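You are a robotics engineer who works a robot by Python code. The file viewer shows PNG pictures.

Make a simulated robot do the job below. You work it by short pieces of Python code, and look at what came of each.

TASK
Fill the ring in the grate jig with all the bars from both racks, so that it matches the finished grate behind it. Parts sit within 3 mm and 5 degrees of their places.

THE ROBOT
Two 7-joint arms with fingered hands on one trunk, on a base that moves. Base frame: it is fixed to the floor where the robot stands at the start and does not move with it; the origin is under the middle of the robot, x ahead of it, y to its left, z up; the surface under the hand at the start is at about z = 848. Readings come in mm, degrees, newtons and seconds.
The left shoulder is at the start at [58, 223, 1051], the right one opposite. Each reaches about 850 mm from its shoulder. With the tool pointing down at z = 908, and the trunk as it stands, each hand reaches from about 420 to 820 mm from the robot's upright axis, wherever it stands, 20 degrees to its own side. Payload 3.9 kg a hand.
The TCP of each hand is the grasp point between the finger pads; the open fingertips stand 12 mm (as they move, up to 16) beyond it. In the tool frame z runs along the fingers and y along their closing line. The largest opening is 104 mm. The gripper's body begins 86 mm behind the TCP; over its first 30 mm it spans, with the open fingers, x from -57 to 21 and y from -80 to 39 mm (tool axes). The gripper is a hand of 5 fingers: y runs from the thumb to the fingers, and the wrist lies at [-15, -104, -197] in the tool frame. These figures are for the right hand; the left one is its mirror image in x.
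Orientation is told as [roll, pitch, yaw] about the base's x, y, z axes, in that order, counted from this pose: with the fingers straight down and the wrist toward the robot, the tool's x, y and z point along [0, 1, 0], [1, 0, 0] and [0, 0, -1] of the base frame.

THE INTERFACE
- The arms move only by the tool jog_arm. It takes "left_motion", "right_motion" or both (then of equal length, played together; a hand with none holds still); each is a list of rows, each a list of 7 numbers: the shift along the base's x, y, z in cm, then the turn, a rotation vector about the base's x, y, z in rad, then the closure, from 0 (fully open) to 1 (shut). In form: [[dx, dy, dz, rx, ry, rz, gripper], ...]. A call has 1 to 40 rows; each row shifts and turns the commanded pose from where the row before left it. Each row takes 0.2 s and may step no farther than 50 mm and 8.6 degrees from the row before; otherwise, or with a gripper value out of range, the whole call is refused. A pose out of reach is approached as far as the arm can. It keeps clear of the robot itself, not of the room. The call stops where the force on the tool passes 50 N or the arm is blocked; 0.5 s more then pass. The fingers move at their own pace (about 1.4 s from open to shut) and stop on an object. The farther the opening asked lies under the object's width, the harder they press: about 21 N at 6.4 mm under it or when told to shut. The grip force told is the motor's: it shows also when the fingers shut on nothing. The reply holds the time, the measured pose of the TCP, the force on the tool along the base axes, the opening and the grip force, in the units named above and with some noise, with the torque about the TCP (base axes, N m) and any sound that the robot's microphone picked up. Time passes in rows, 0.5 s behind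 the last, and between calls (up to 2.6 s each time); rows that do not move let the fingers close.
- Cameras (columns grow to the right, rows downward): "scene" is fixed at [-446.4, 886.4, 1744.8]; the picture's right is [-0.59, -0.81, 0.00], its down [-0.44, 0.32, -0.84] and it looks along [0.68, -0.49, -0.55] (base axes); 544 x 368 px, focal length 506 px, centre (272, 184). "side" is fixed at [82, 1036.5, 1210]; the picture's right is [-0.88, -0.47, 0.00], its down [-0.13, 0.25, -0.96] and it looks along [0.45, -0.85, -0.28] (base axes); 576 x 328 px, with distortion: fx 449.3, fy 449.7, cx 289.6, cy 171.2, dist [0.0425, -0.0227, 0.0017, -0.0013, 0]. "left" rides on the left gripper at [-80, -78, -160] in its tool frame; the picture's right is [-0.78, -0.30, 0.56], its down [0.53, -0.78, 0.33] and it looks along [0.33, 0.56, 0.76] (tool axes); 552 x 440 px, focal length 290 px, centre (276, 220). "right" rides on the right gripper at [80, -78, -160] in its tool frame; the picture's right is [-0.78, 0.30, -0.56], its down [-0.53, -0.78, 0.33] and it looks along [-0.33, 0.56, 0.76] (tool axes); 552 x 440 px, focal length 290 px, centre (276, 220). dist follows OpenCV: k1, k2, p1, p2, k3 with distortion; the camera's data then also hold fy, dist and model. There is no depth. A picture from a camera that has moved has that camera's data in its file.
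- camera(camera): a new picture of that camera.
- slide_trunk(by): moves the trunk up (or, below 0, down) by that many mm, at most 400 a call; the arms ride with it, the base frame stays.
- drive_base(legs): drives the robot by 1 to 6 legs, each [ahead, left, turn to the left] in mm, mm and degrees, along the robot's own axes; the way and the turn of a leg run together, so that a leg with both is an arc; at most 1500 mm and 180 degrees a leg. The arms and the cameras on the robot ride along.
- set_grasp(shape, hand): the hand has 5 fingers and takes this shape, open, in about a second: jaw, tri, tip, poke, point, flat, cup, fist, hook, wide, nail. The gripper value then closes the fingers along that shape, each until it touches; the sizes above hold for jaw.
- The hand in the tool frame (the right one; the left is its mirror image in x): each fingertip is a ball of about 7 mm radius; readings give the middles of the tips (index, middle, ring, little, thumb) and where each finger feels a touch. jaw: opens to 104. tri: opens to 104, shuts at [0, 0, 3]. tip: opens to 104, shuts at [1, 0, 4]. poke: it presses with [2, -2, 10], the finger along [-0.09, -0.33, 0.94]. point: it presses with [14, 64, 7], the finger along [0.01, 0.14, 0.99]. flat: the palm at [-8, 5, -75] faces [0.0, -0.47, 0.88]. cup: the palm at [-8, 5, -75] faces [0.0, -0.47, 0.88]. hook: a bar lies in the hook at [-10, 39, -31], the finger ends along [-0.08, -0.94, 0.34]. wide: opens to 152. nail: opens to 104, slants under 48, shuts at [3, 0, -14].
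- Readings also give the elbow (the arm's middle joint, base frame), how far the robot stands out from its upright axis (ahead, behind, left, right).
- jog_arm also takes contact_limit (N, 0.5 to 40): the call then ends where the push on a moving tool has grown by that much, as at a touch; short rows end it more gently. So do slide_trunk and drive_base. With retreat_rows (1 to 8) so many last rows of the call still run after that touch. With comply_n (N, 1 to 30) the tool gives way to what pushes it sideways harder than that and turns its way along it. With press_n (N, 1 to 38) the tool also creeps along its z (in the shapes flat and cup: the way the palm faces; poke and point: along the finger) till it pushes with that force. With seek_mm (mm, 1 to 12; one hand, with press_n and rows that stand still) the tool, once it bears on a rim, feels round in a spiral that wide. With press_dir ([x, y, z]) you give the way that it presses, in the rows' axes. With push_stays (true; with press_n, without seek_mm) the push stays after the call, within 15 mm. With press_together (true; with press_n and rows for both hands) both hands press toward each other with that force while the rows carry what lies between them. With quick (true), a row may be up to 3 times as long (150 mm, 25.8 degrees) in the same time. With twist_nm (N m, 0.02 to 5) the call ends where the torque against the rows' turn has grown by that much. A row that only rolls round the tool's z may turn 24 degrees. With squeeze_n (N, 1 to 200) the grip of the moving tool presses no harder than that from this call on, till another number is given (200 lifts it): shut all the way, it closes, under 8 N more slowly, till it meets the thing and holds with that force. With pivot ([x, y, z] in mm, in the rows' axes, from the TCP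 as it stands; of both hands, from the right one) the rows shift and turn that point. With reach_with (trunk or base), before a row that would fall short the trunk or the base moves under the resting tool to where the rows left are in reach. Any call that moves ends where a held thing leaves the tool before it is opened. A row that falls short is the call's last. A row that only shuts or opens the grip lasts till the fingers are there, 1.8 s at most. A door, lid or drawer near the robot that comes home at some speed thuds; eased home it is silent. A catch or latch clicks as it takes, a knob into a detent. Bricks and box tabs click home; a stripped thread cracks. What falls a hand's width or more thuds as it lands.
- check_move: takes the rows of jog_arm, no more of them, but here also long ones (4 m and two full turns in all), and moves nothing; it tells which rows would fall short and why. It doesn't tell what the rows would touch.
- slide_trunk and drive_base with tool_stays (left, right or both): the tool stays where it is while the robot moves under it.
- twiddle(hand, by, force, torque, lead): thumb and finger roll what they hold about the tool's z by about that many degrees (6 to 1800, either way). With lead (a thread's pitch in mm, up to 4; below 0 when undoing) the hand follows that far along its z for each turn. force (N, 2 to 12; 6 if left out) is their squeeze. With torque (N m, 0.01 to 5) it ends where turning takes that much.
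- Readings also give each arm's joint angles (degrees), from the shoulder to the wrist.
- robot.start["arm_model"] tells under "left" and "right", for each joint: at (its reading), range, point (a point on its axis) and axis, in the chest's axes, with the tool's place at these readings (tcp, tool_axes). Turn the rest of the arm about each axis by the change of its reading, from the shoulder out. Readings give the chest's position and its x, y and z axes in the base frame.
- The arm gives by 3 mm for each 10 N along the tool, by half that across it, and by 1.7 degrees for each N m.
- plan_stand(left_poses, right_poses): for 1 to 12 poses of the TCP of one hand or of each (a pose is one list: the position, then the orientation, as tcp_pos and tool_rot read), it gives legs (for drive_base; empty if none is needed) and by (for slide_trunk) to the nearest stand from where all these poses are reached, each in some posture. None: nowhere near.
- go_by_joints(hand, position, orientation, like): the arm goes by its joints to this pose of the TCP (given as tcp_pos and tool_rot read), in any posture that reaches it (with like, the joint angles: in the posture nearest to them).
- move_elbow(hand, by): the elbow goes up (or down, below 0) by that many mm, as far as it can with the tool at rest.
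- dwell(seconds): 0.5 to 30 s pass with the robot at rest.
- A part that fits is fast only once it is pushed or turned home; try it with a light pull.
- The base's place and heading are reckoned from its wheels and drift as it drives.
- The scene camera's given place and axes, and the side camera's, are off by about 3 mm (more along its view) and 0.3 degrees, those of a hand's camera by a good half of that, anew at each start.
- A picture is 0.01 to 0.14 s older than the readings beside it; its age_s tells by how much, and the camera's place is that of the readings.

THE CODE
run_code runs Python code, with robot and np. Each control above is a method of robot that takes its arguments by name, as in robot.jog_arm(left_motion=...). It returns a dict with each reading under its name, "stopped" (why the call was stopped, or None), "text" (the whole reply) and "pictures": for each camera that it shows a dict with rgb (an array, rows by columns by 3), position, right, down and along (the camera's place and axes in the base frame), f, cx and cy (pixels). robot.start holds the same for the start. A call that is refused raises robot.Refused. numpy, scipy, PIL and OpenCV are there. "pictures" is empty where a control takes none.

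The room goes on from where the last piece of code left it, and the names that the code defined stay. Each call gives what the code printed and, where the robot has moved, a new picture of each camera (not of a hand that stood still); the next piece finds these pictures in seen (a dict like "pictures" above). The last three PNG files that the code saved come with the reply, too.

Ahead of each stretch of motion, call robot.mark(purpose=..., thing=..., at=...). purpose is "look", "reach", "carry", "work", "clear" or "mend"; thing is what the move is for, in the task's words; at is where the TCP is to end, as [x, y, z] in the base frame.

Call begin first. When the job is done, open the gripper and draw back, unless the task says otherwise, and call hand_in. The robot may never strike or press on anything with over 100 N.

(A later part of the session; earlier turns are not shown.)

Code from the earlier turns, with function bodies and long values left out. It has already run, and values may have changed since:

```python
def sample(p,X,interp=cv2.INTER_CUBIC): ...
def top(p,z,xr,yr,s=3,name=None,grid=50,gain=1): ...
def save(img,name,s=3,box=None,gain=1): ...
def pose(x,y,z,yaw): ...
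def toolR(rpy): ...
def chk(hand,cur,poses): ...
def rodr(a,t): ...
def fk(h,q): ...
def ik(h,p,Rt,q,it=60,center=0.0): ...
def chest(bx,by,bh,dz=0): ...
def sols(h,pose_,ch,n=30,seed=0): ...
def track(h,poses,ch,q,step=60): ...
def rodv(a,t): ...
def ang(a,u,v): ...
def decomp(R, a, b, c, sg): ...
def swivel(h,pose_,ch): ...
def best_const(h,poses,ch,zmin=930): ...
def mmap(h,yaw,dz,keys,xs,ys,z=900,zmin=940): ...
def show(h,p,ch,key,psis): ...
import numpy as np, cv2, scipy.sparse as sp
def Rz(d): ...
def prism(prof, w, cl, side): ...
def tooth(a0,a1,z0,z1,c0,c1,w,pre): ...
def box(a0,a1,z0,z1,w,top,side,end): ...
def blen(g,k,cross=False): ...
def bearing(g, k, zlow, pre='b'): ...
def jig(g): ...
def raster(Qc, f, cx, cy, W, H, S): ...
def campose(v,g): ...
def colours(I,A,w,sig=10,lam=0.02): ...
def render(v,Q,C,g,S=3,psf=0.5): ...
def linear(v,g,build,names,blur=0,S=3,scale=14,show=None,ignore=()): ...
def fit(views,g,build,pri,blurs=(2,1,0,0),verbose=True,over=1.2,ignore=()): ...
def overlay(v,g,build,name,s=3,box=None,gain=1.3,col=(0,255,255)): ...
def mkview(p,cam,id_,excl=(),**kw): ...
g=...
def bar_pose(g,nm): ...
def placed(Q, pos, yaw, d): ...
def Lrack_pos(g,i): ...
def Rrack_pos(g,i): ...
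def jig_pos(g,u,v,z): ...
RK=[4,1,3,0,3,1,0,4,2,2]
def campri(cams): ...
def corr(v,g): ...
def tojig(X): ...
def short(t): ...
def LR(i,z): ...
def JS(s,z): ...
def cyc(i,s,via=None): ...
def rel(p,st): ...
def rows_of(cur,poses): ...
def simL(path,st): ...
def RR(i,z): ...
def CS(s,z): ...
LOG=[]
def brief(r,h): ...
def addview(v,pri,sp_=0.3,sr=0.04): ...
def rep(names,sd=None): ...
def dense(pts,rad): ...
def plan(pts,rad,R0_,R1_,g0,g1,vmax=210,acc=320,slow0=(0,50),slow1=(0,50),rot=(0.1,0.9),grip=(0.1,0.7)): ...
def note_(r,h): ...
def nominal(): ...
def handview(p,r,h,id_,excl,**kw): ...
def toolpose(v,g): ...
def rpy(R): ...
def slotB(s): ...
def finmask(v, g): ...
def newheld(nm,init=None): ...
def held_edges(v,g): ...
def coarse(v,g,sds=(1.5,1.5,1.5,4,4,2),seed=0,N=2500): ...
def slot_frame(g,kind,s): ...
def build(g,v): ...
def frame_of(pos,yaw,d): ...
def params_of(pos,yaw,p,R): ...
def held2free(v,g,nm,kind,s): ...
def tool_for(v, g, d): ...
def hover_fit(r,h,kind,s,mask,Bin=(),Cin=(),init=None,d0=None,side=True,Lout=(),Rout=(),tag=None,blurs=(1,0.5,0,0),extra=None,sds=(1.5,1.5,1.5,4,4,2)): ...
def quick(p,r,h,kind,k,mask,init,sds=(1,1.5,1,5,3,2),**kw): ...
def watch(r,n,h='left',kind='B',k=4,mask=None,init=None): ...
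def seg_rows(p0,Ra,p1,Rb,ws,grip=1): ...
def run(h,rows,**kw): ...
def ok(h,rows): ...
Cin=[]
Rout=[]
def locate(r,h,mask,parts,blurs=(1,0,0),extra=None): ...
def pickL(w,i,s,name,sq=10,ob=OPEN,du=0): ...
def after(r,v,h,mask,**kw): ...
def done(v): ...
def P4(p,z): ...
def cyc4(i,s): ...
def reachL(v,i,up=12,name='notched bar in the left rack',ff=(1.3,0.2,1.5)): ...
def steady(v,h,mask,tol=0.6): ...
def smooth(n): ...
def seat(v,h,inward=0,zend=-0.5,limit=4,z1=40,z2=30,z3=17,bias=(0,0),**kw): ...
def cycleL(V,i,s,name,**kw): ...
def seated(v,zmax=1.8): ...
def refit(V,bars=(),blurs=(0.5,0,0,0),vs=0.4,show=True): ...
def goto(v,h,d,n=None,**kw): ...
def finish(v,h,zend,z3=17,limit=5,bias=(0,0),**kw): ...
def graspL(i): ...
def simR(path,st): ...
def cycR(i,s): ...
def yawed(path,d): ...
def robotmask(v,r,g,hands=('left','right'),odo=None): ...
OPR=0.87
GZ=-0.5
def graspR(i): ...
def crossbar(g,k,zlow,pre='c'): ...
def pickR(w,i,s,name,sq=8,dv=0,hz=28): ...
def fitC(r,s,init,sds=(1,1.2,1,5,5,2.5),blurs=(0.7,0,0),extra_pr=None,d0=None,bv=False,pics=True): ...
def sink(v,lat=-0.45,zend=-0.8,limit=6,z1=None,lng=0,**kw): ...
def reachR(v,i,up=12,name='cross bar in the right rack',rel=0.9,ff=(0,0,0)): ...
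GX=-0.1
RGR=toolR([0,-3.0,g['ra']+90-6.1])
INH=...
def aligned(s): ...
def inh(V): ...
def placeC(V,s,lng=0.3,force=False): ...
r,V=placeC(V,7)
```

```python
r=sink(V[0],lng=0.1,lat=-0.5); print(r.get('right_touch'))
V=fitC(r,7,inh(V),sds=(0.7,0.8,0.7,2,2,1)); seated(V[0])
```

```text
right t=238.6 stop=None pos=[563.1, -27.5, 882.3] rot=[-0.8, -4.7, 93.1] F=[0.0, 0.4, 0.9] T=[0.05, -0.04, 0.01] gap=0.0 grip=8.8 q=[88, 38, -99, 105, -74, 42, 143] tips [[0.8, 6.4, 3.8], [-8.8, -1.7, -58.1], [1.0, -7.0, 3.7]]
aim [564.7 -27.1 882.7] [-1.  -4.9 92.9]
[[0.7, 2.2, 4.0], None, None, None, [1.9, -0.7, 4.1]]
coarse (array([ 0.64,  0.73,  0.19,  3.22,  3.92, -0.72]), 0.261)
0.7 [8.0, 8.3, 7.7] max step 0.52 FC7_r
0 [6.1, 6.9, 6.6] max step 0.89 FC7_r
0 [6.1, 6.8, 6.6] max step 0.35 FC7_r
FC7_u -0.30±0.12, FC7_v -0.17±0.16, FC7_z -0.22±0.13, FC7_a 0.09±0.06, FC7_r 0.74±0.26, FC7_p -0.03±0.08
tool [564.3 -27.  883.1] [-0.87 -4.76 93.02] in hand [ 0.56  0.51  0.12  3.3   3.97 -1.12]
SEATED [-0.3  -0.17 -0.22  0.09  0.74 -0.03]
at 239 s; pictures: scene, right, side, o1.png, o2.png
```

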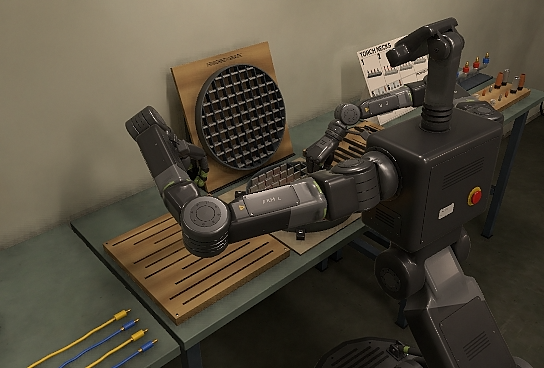

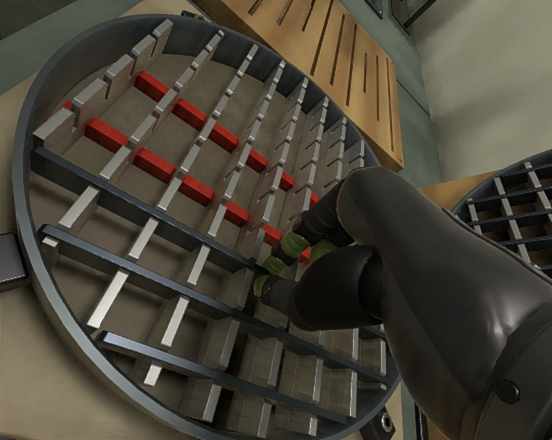

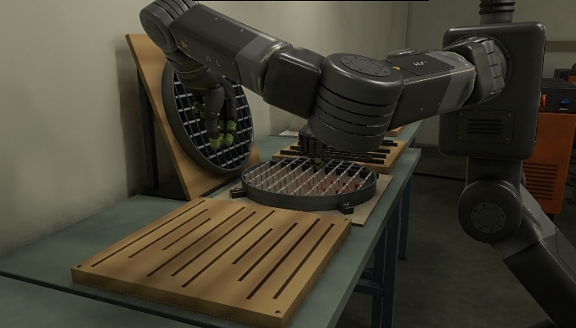

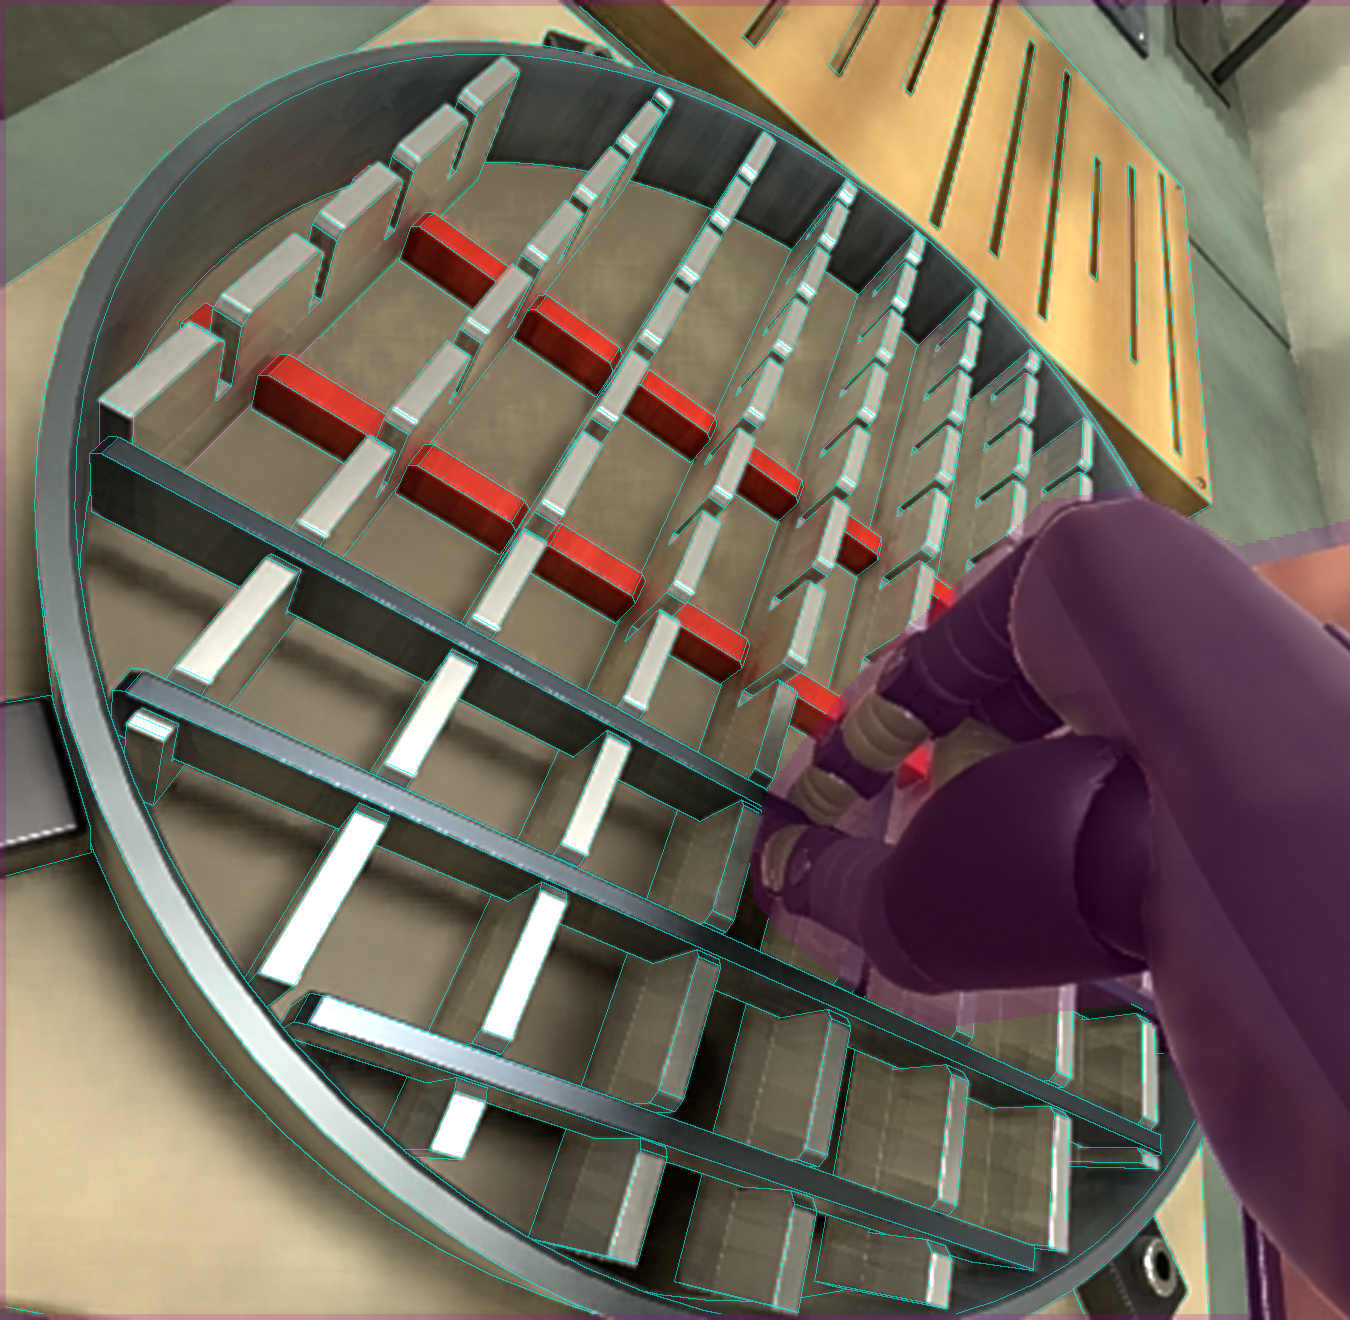

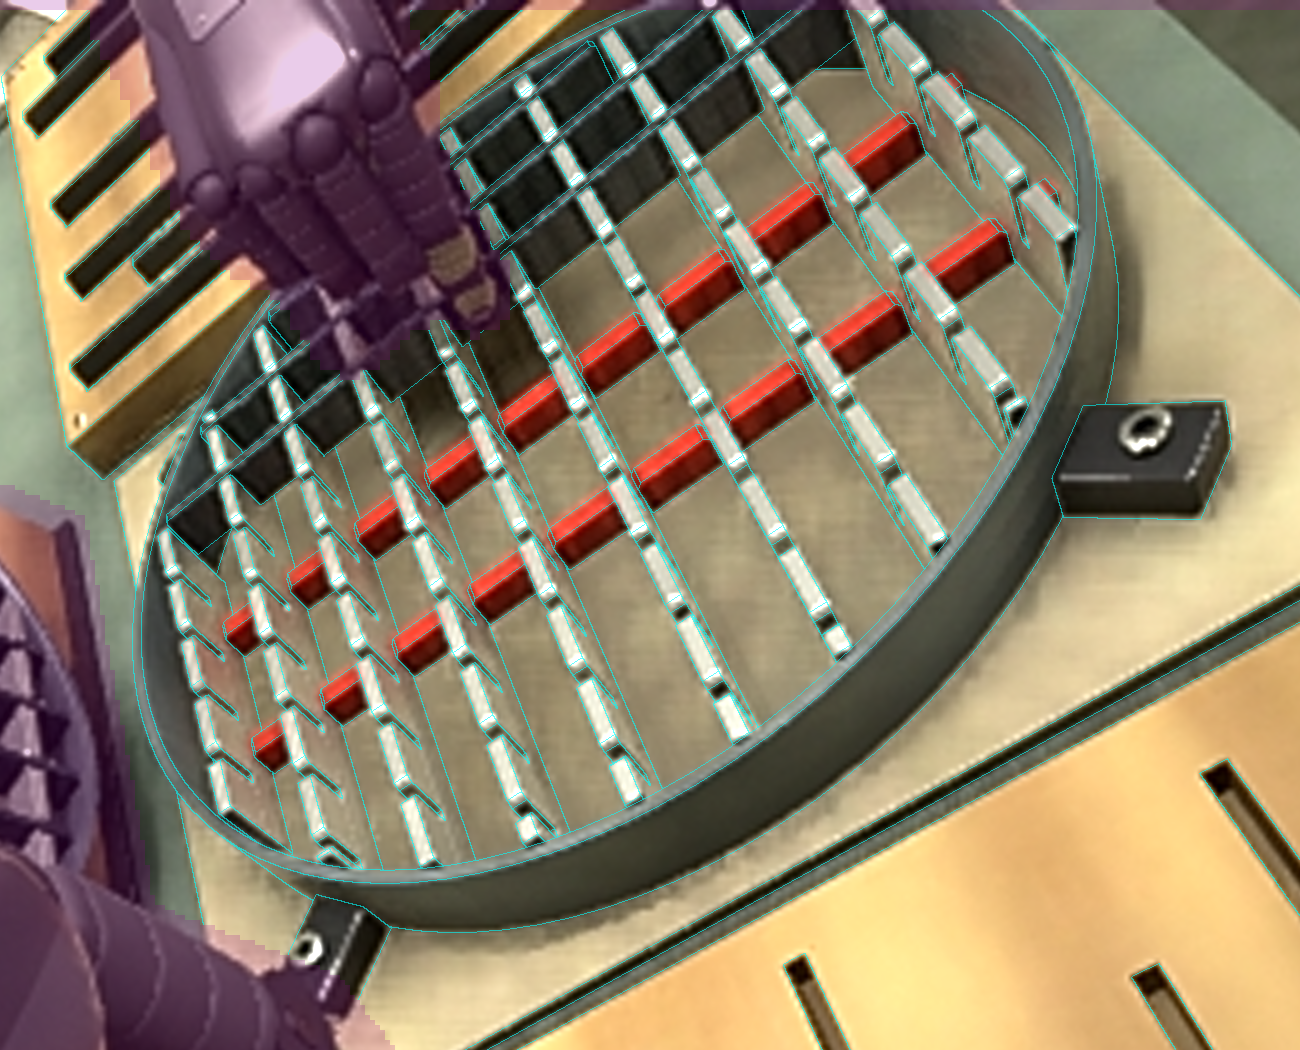

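```python
def pickR(w,i,s,name,sq=8,dv=-0.5,du=1.1,hz=27):
    tp,tR=toolpose(w,g); tg=graspR(i)
    robot.mark(purpose='reach',thing=name,at=tg.tolist())
    r=run('right',seg_rows(tp,tR,tg,RGR,(0.35,0.45,0.2),OPR)+[[0,0,0,0,0,0,OPR],[0,0,0,0,0,0,1]],squeeze_n=sq); print(r.get('right_touch'))
    if r['stopped']: return None
    end=jig_pos(g,du,(4.5-s)*32+dv,g['bh']-g['nd']+g['ch']+GZ)-RGR@np.array([GX,0,0]); hv=end+[0,0,hz]; top_=hv[2]+13
    rows=plan([tg,np.r_[tg[:2],top_],np.r_[hv[:2],top_],hv],[(30,50),(50,12)],RGR,RGR,1,1,vmax=190,acc=260,slow0=(11,40))
    if not ok('right',rows): return None
    robot.mark(purpose='carry',thing=name,at=end.tolist())
    r=run('right',rows); Rout.append(i); print('hover aim',np.round(hv,1),r.get('right_touch')); return r
def fetchC(V,i,s,**kw):
    assert RK[i]==min(s,9-s) and i not in Rout and s not in Cin
    w=reachR(V[0],i,rel=OPR,ff=(-0.5,0.8,0))
    e=toolpose(w,g)[0]-graspR(i)-[0,0,12]
    if np.abs(e).max()>3: print('far off'); return None,w
    r=pickR(w,i,s,'cross bar in the right rack',**kw)
    if r is None: return None,w
    return r,fitC(r,s,INH,sds=(1,1.2,1,3,4,2))
done(V[0]); RGR=toolR([0,-3.4,g['ra']+90-5.6]); INH=dict(u=0,v=1.0,z=0,a=5.5,r=3.4,p=0)
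r,V=fetchC(V,4,6)
```

```text
right t=240.1 stop=None pos=[563.2, -27.5, 882.0] rot=[-0.8, -4.7, 93.1] F=[-0.6, -0.1, -0.5] T=[-0.02, 0.0, 0.0] gap=11.8 grip=0.1 q=[88, 38, -99, 105, -74, 42, 143] tips [[0.4, 13.2, 4.2], [-8.1, -3.1, -49.7], [0.1, -14.7, 3.7]]
right t=243.8 stop=None pos=[609.8, -312.0, 887.8] rot=[-0.1, -3.5, 90.7] F=[0.4, 0.4, 0.0] T=[0.02, 0.01, -0.03] gap=11.8 grip=0.1 q=[84, 64, -91, 86, -53, 69, 100] tips [[0.4, 13.2, 4.2], [-7.8, -2.6, -47.8], [0.1, -14.7, 3.7]]
1 [10.6] max step 0.80 v94.2
0 [6.5] max step 0.28 v94.2
0 [6.3] max step 0.12 v94.2
error [ 0.64  0.07 -0.7 ] [ 0.03 -0.19  0.07]
right t=246.0 stop=None pos=[609.6, -311.8, 876.6] rot=[0.0, -3.5, 90.7] F=[0.3, -0.7, 0.4] T=[-0.03, 0.02, 0.05] gap=0.0 grip=8.1 q=[82, 64, -91, 85, -53, 68, 99] tips [[1.3, 5.8, 5.1], [-8.1, -2.9, -52.3], [0.4, -8.2, 2.8]]
[[1.8, 2.0, 3.5], None, None, None, [0.8, -4.1, 5.4]]
right t=249.9 stop=None pos=[560.1, 3.4, 908.9] rot=[-0.1, -3.4, 90.8] F=[0.9, 0.2, -1.9] T=[-0.01, 0.01, 0.01] gap=2.1 grip=7.6 q=[92, 32, -100, 105, -77, 43, 154] tips [[2.0, 7.2, 3.2], [-8.0, -1.8, -58.8], [-0.2, -7.4, 2.5]]
hover aim [561.6   4.6 910. ] [[0.7, 3.3, 2.7], None, None, None, [1.3, -1.4, 3.1]]
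coarse (array([ 1.03,  0.91, -0.1 ,  4.61,  2.45, -0.05]), 0.283)
0.7 [9.1, 8.5, 7.7] max step 1.16 FC6_p
0 [6.8, 6.9, 6.5] max step 0.57 FC6_p
0 [6.5, 6.9, 6.5] max step 0.35 FC6_p
FC6_u -0.21±0.11, FC6_v 0.49±0.39, FC6_z 27.52±0.13, FC6_a 0.02±0.06, FC6_r 0.52±0.19, FC6_p 1.92±0.08
tool [560.7   4.6 910.4] [-1.000e-02 -3.260e+00  9.063e+01] in hand [ 0.74 -0.31  0.59  5.51  2.73 -2.24]
at 250 s; pictures: scene, right, side, o1.png, o2.png
```

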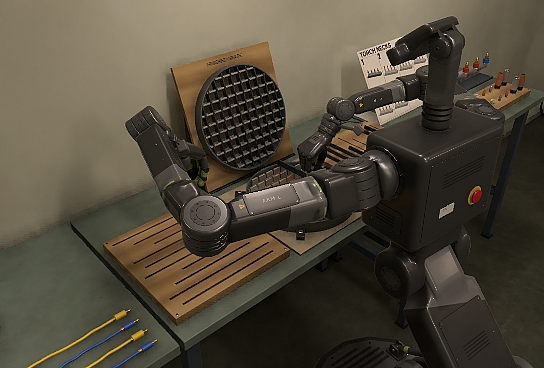

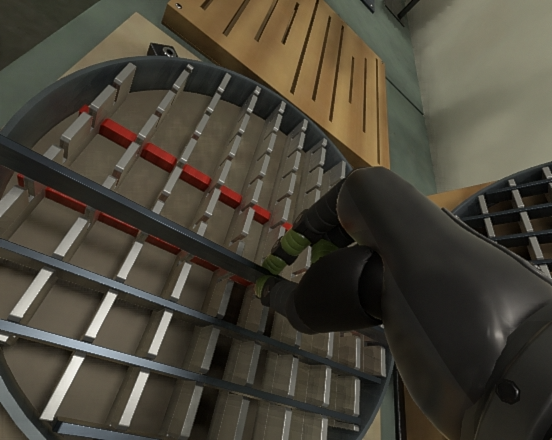

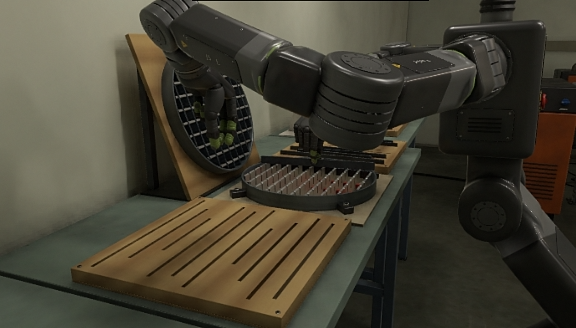

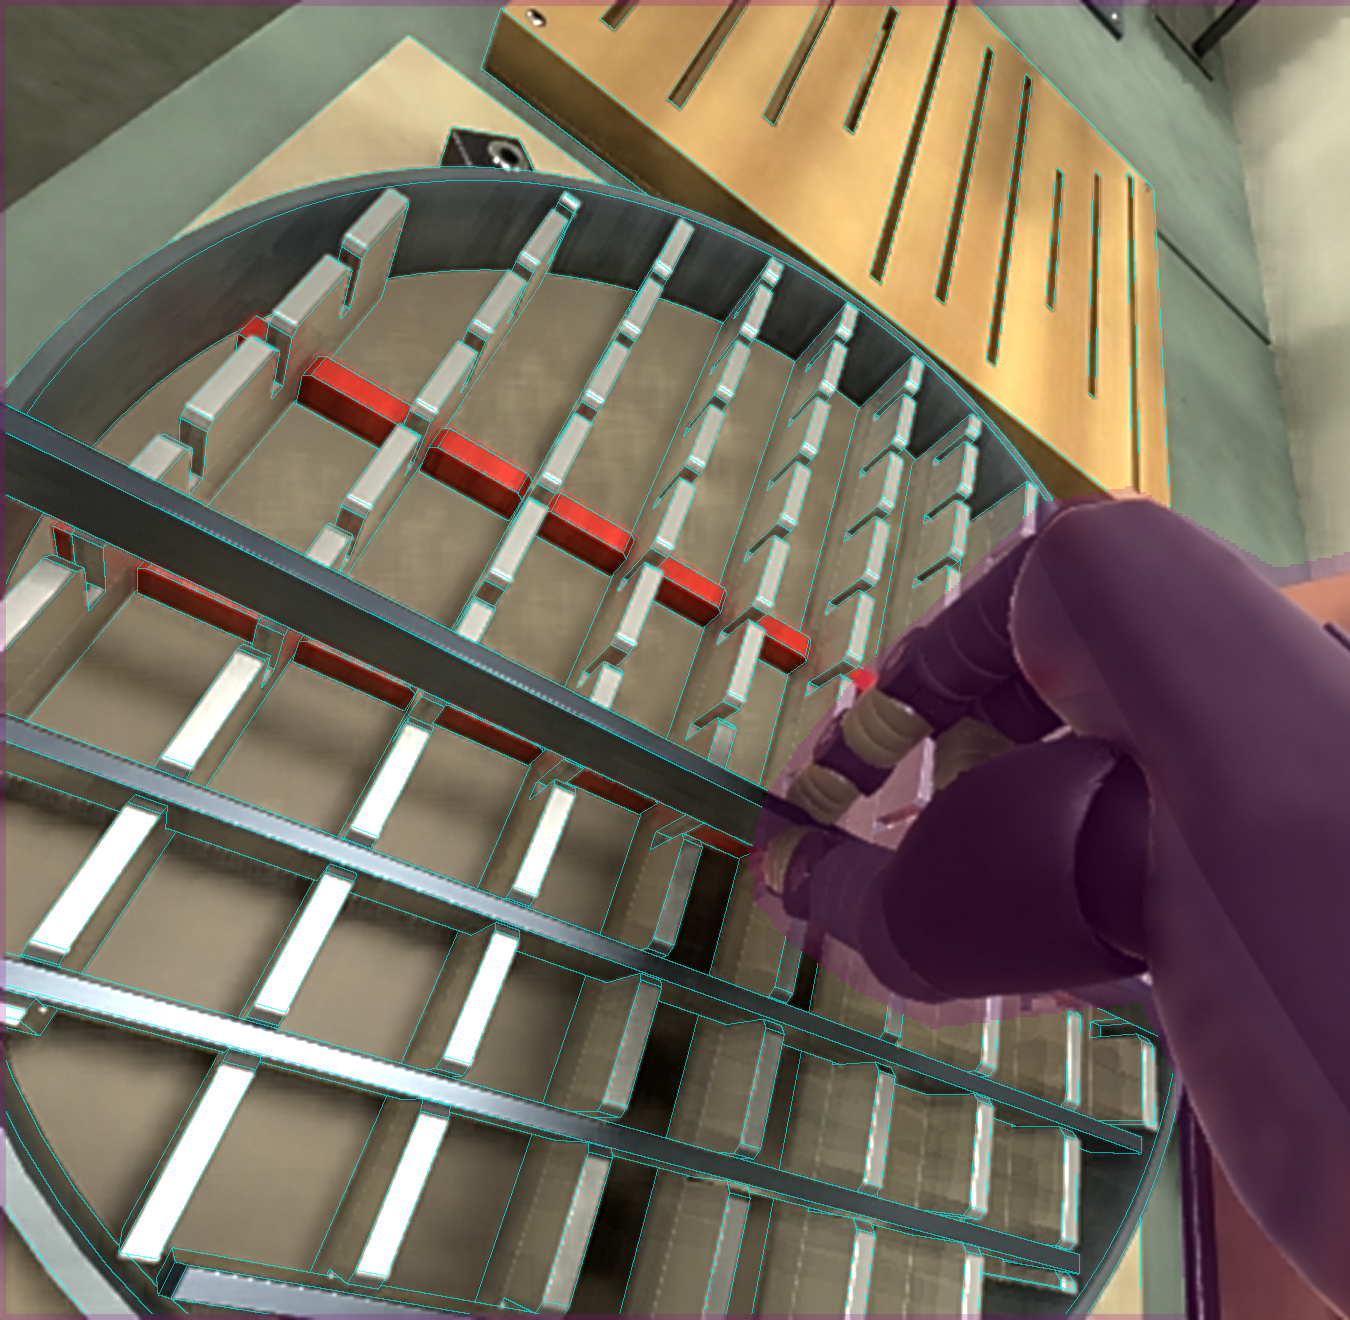

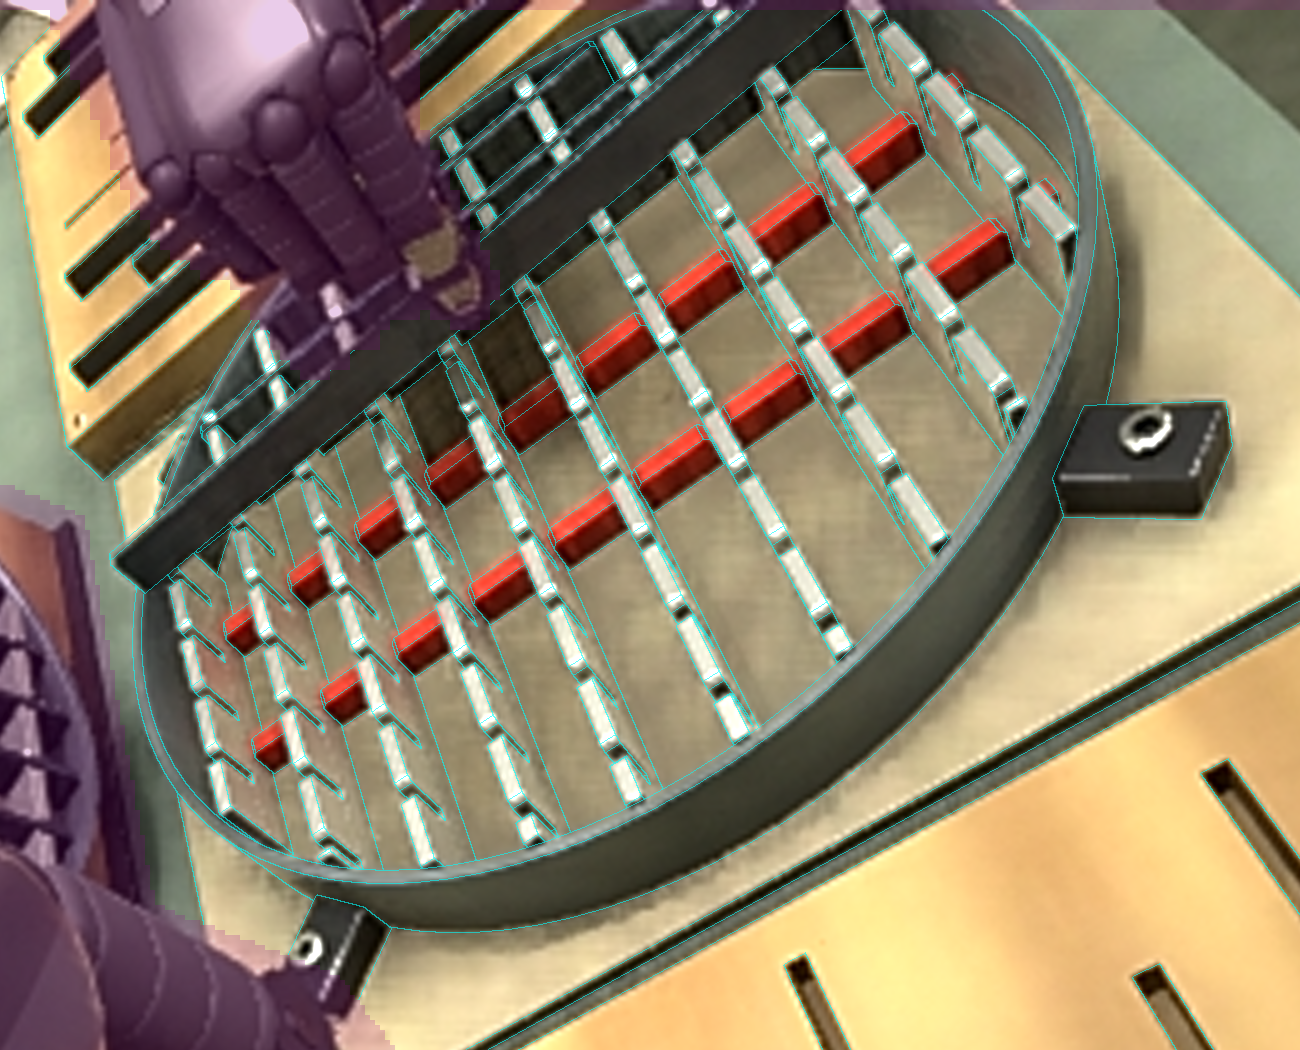

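```python
r,V=placeC(V,6,lng=0.1)
```

```text
right t=252.0 stop=None pos=[558.0, 3.1, 906.3] rot=[-2.3, -3.0, 90.8] F=[-0.3, 0.4, -3.2] T=[0.0, 0.0, -0.02] gap=0.5 grip=8.2 q=[93, 32, -101, 107, -80, 41, 156] tips [[0.8, 6.4, 4.6], [-8.0, -1.8, -58.8], [1.0, -6.8, 2.8]]
coarse (array([ 0.7 , -0.35,  0.52, -2.3 ,  4.57, -2.57]), 0.293)
0.7 [8.5, 8.5, 7.6] max step 1.49 FC6_r
0 [6.4, 7.0, 6.4] max step 0.38 v97l.0
0 [6.2, 6.9, 6.4] max step 0.19 v97.2
FC6_u -2.12±0.10, FC6_v -1.93±0.18, FC6_z 22.58±0.10, FC6_a -8.13±0.04, FC6_r -2.93±0.23, FC6_p -0.04±0.06
tool [559.3   5.7 906. ] [-2.07 -3.04 90.77] in hand [ 1.21  0.94  0.02 -2.66  6.06 -1.89]
not aligned
at 252 s; pictures: scene, right, side, o1.png, o2.png
```

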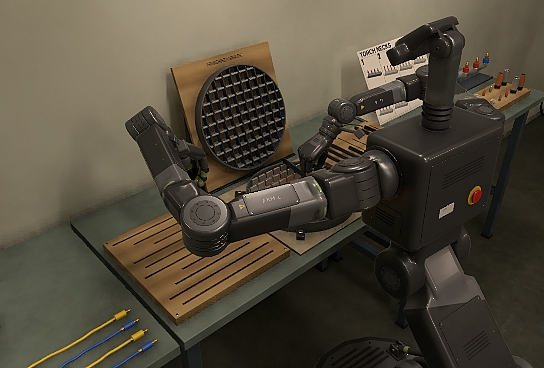

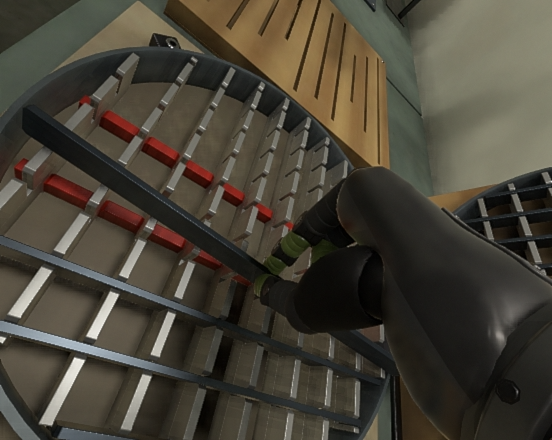

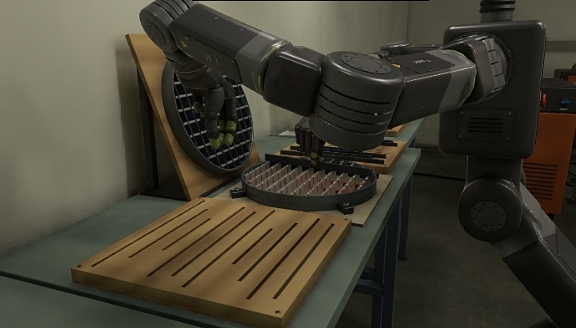

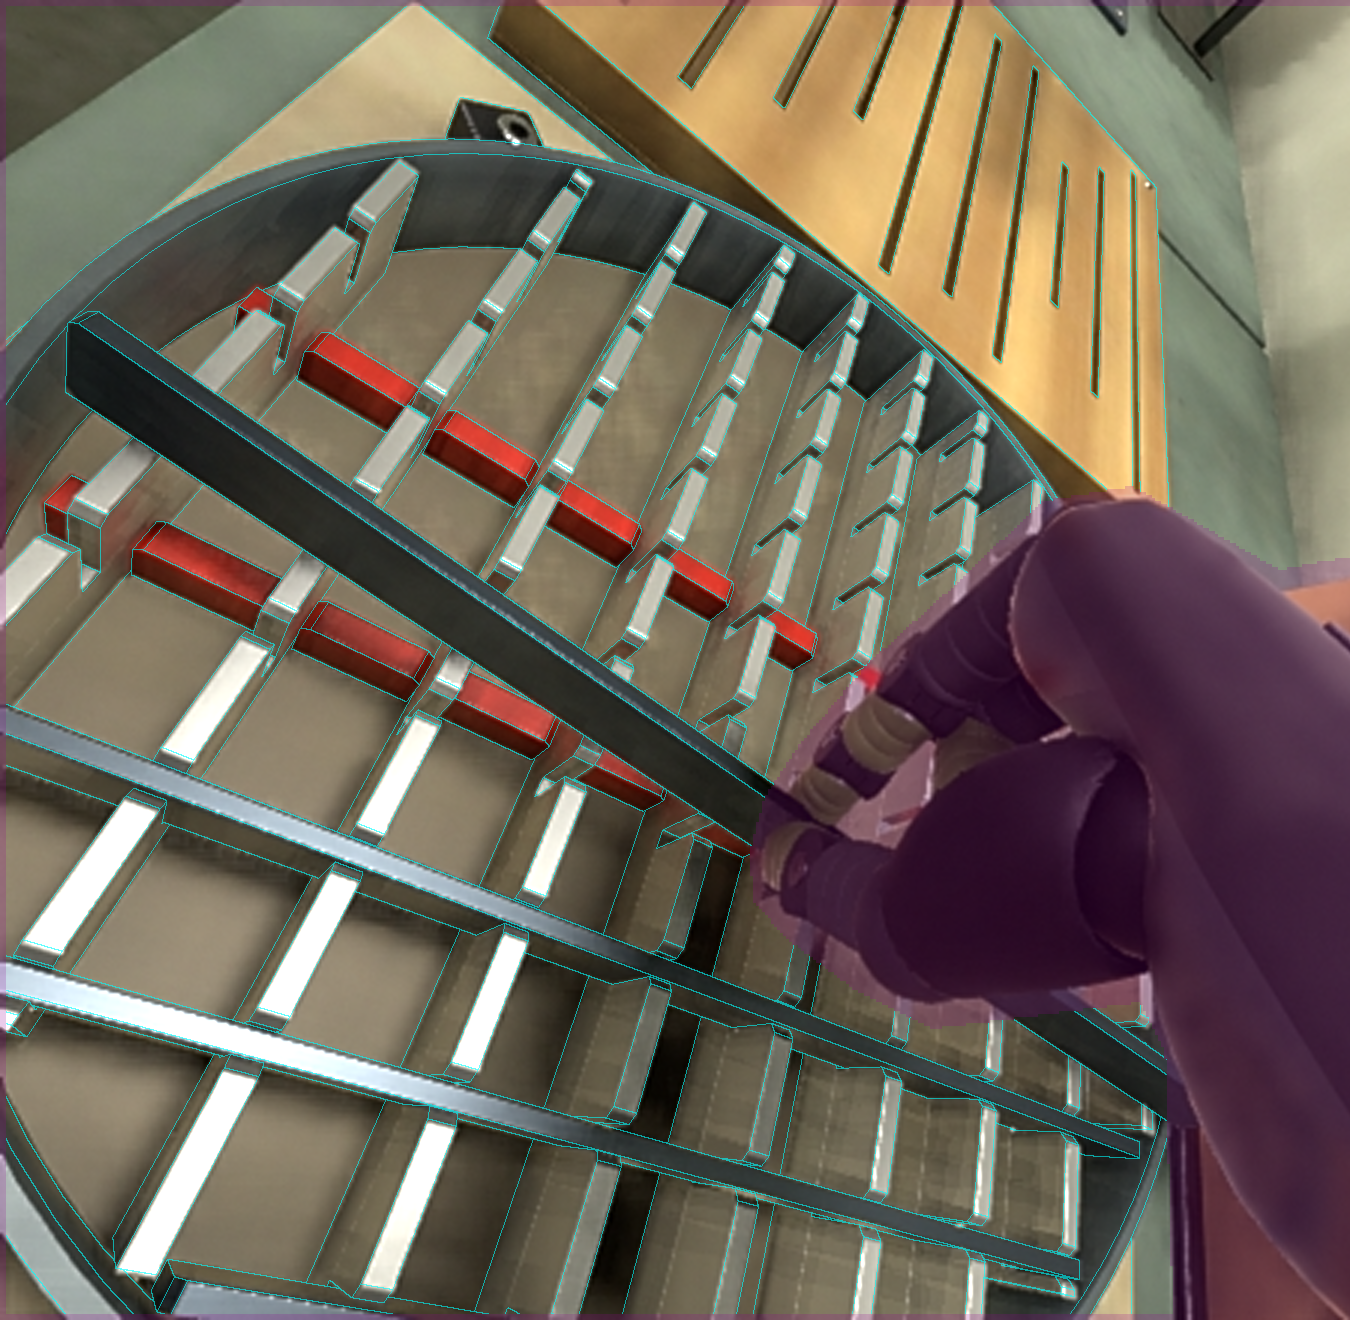

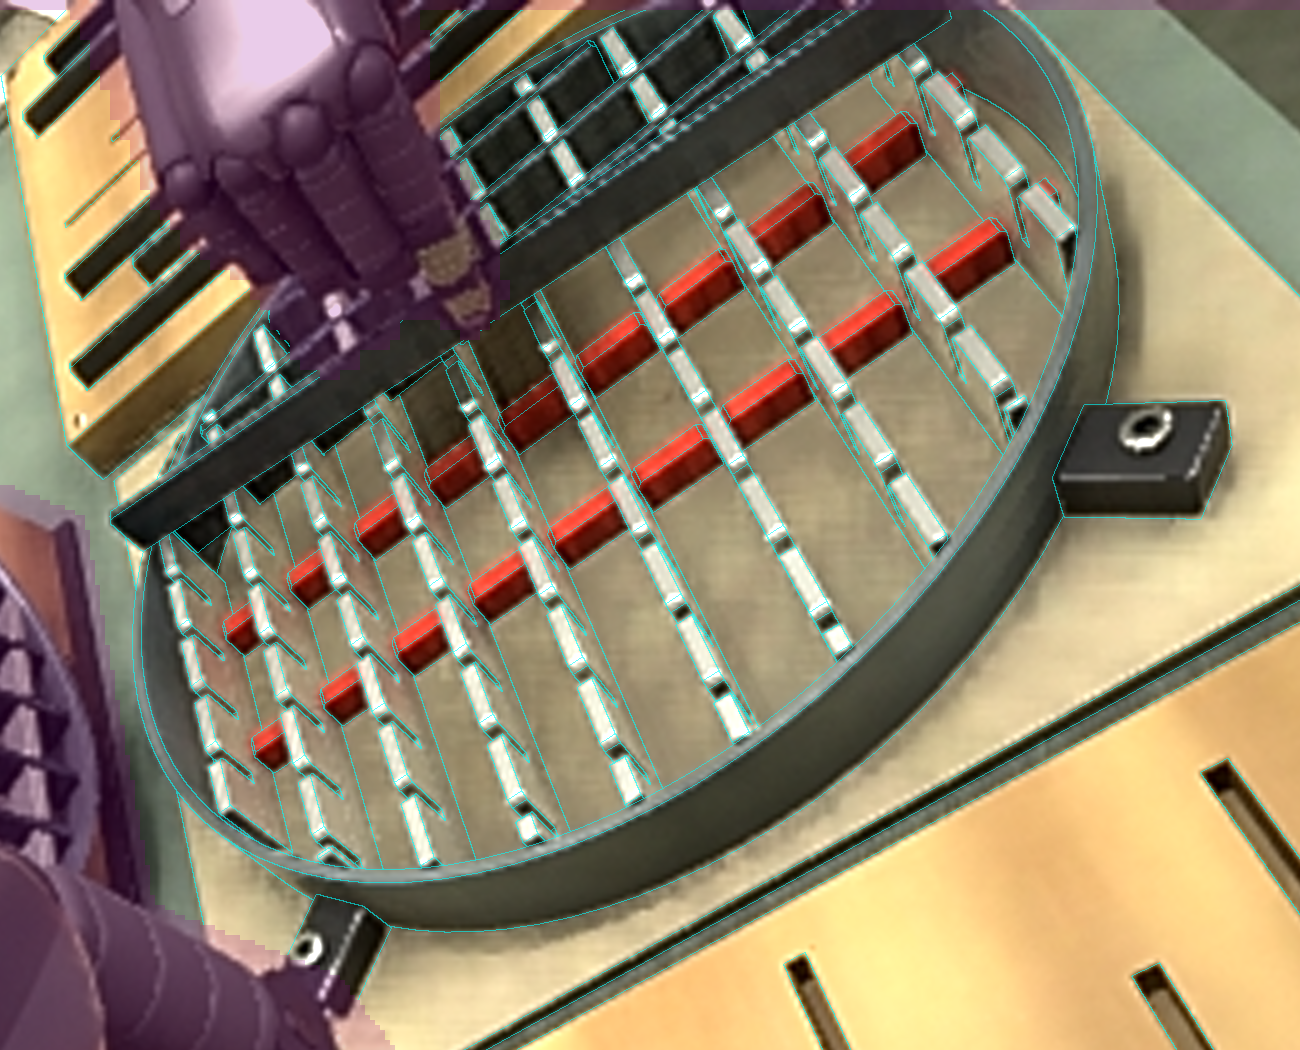

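```python
V=fitC(r,6,inh(V),sds=(0.7,0.8,0.7,2,2,1),pics=False)
print(robot.camera(camera='right')['text'][:600])
for x in LOG[-14:]:
    print(x['time'],x['right_finger_gap'],x['right_grip_force'],x['right_fingertips'][0],x['right_fingertips'][4],x.get('right_touch'))
```

```text
coarse (array([ 1.06,  0.48,  0.03, -2.51,  5.  , -2.13]), 0.317)
0.7 [7.7, 8.5, 7.5] max step 1.02 FC6_r
0 [6.1, 7.0, 6.4] max step 0.35 v97l.0
0 [6.1, 7.0, 6.4] max step 0.10 FC6_u
FC6_u -2.22±0.10, FC6_v -1.81±0.19, FC6_z 22.61±0.10, FC6_a -8.12±0.04, FC6_r -2.83±0.23, FC6_p -0.04±0.06
tool [559.3   6.  905.8] [-2.09 -3.06 90.78] in hand [ 1.08  0.84  0.22 -2.66  5.99 -1.9 ]
taken
218.2 0.2 8.0 [1.1, 6.3, 4.4] [-0.6, -7.1, 2.8] [[1.0, 1.0, 2.9], None, None, None, [1.1, -2.9, 3.5]]
220.5 0.2 7.5 [1.1, 6.3, 4.4] [-0.6, -7.1, 2.8] [[0.5, 1.8, 4.3], None, None, None, [0.1, -1.6, 4.2]]
222.0 12.6 0.2 [0.1, 13.9, 3.8] [-0.3, -14.2, 3.0] None
226.6 12.6 0.0 [0.1, 13.9, 3.8] [-0.3, -14.2, 3.0] None
228.6 1.0 8.2 [2.3, 7.3, 3.7] [0.2, -7.3, 3.3] [[0.8, 2.4, 3.4], None, None, None, [2.3, -5.1, 6.7]]
234.0 0.7 8.2 [0.8, 6.4, 3.8] [0.2, -7.3, 3.3] [[1.2, 2.9, 4.1], None, None, None, [1.1, -1.7, 3.4]]
235.0 0.8 7.6 [0.8, 6.4, 3.8] [1.0, -7.0, 3.7] [[1.4, 2.9, 4.0], None, None, None, [1.3, -0.9, 3.7]]
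236.1 0.8 8.2 [0.8, 6.4, 3.8] [1.0, -7.0, 3.7] [[0.8, 3.4, 3.8], None, None, None, [1.4, -1.1, 3.2]]
238.6 0.0 8.8 [0.8, 6.4, 3.8] [1.0, -7.0, 3.7] [[0.7, 2.2, 4.0], None, None, None, [1.9, -0.7, 4.1]]
240.1 11.8 0.1 [0.4, 13.2, 4.2] [0.1, -14.7, 3.7] None
243.8 11.8 0.1 [0.4, 13.2, 4.2] [0.1, -14.7, 3.7] None
246.0 0.0 8.1 [1.3, 5.8, 5.1] [0.4, -8.2, 2.8] [[1.8, 2.0, 3.5], None, None, None, [0.8, -4.1, 5.4]]
249.9 2.1 7.6 [2.0, 7.2, 3.2] [-0.2, -7.4, 2.5] [[0.7, 3.3, 2.7], None, None, None, [1.3, -1.4, 3.1]]
252.0 0.5 8.2 [0.8, 6.4, 4.6] [1.0, -6.8, 2.8] [[1.5, 2.9, 4.4], None, None, None, [0.2, -0.4, 3.3]]
at 252 s; pictures: none, as the robot has not moved
```

```python
r=goto(V[0],'right',[-0.45,0,23.5,0,0,0],n=8); V=fitC(r,6,inh(V),sds=(0.7,0.8,0.7,3,2,1)); print(aligned(6))
```

```text
right t=254.1 stop=None pos=[561.7, 2.5, 905.4] rot=[-2.1, -5.3, 98.7] F=[-0.7, 0.1, -2.1] T=[-0.04, 0.0, -0.01] gap=0.0 grip=7.5 q=[89, 33, -96, 103, -71, 46, 140] tips [[0.8, 6.4, 4.6], [-8.0, -1.8, -58.8], [1.0, -6.8, 2.8]]
coarse (array([ 0.87,  1.02, -0.11, -0.83,  5.93, -1.36]), 0.281)
0.7 [7.7, 8.6, 7.6] max step 0.39 FC6_r
0 [6.1, 7.0, 6.5] max step 0.38 FC6_r
0 [6.1, 7.0, 6.5] max step 0.33 FC6_r
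FC6_u 1.11±0.10, FC6_v 0.85±0.13, FC6_z 22.71±0.11, FC6_a 1.70±0.05, FC6_r -0.18±0.35, FC6_p -0.20±0.06
tool [562.4   3.2 906.2] [-2.04 -5.44 98.65] in hand [ 0.91  0.83 -0.1  -0.69  5.64 -1.77]
False
at 254 s; pictures: scene, right, side, o1.png, o2.png
```

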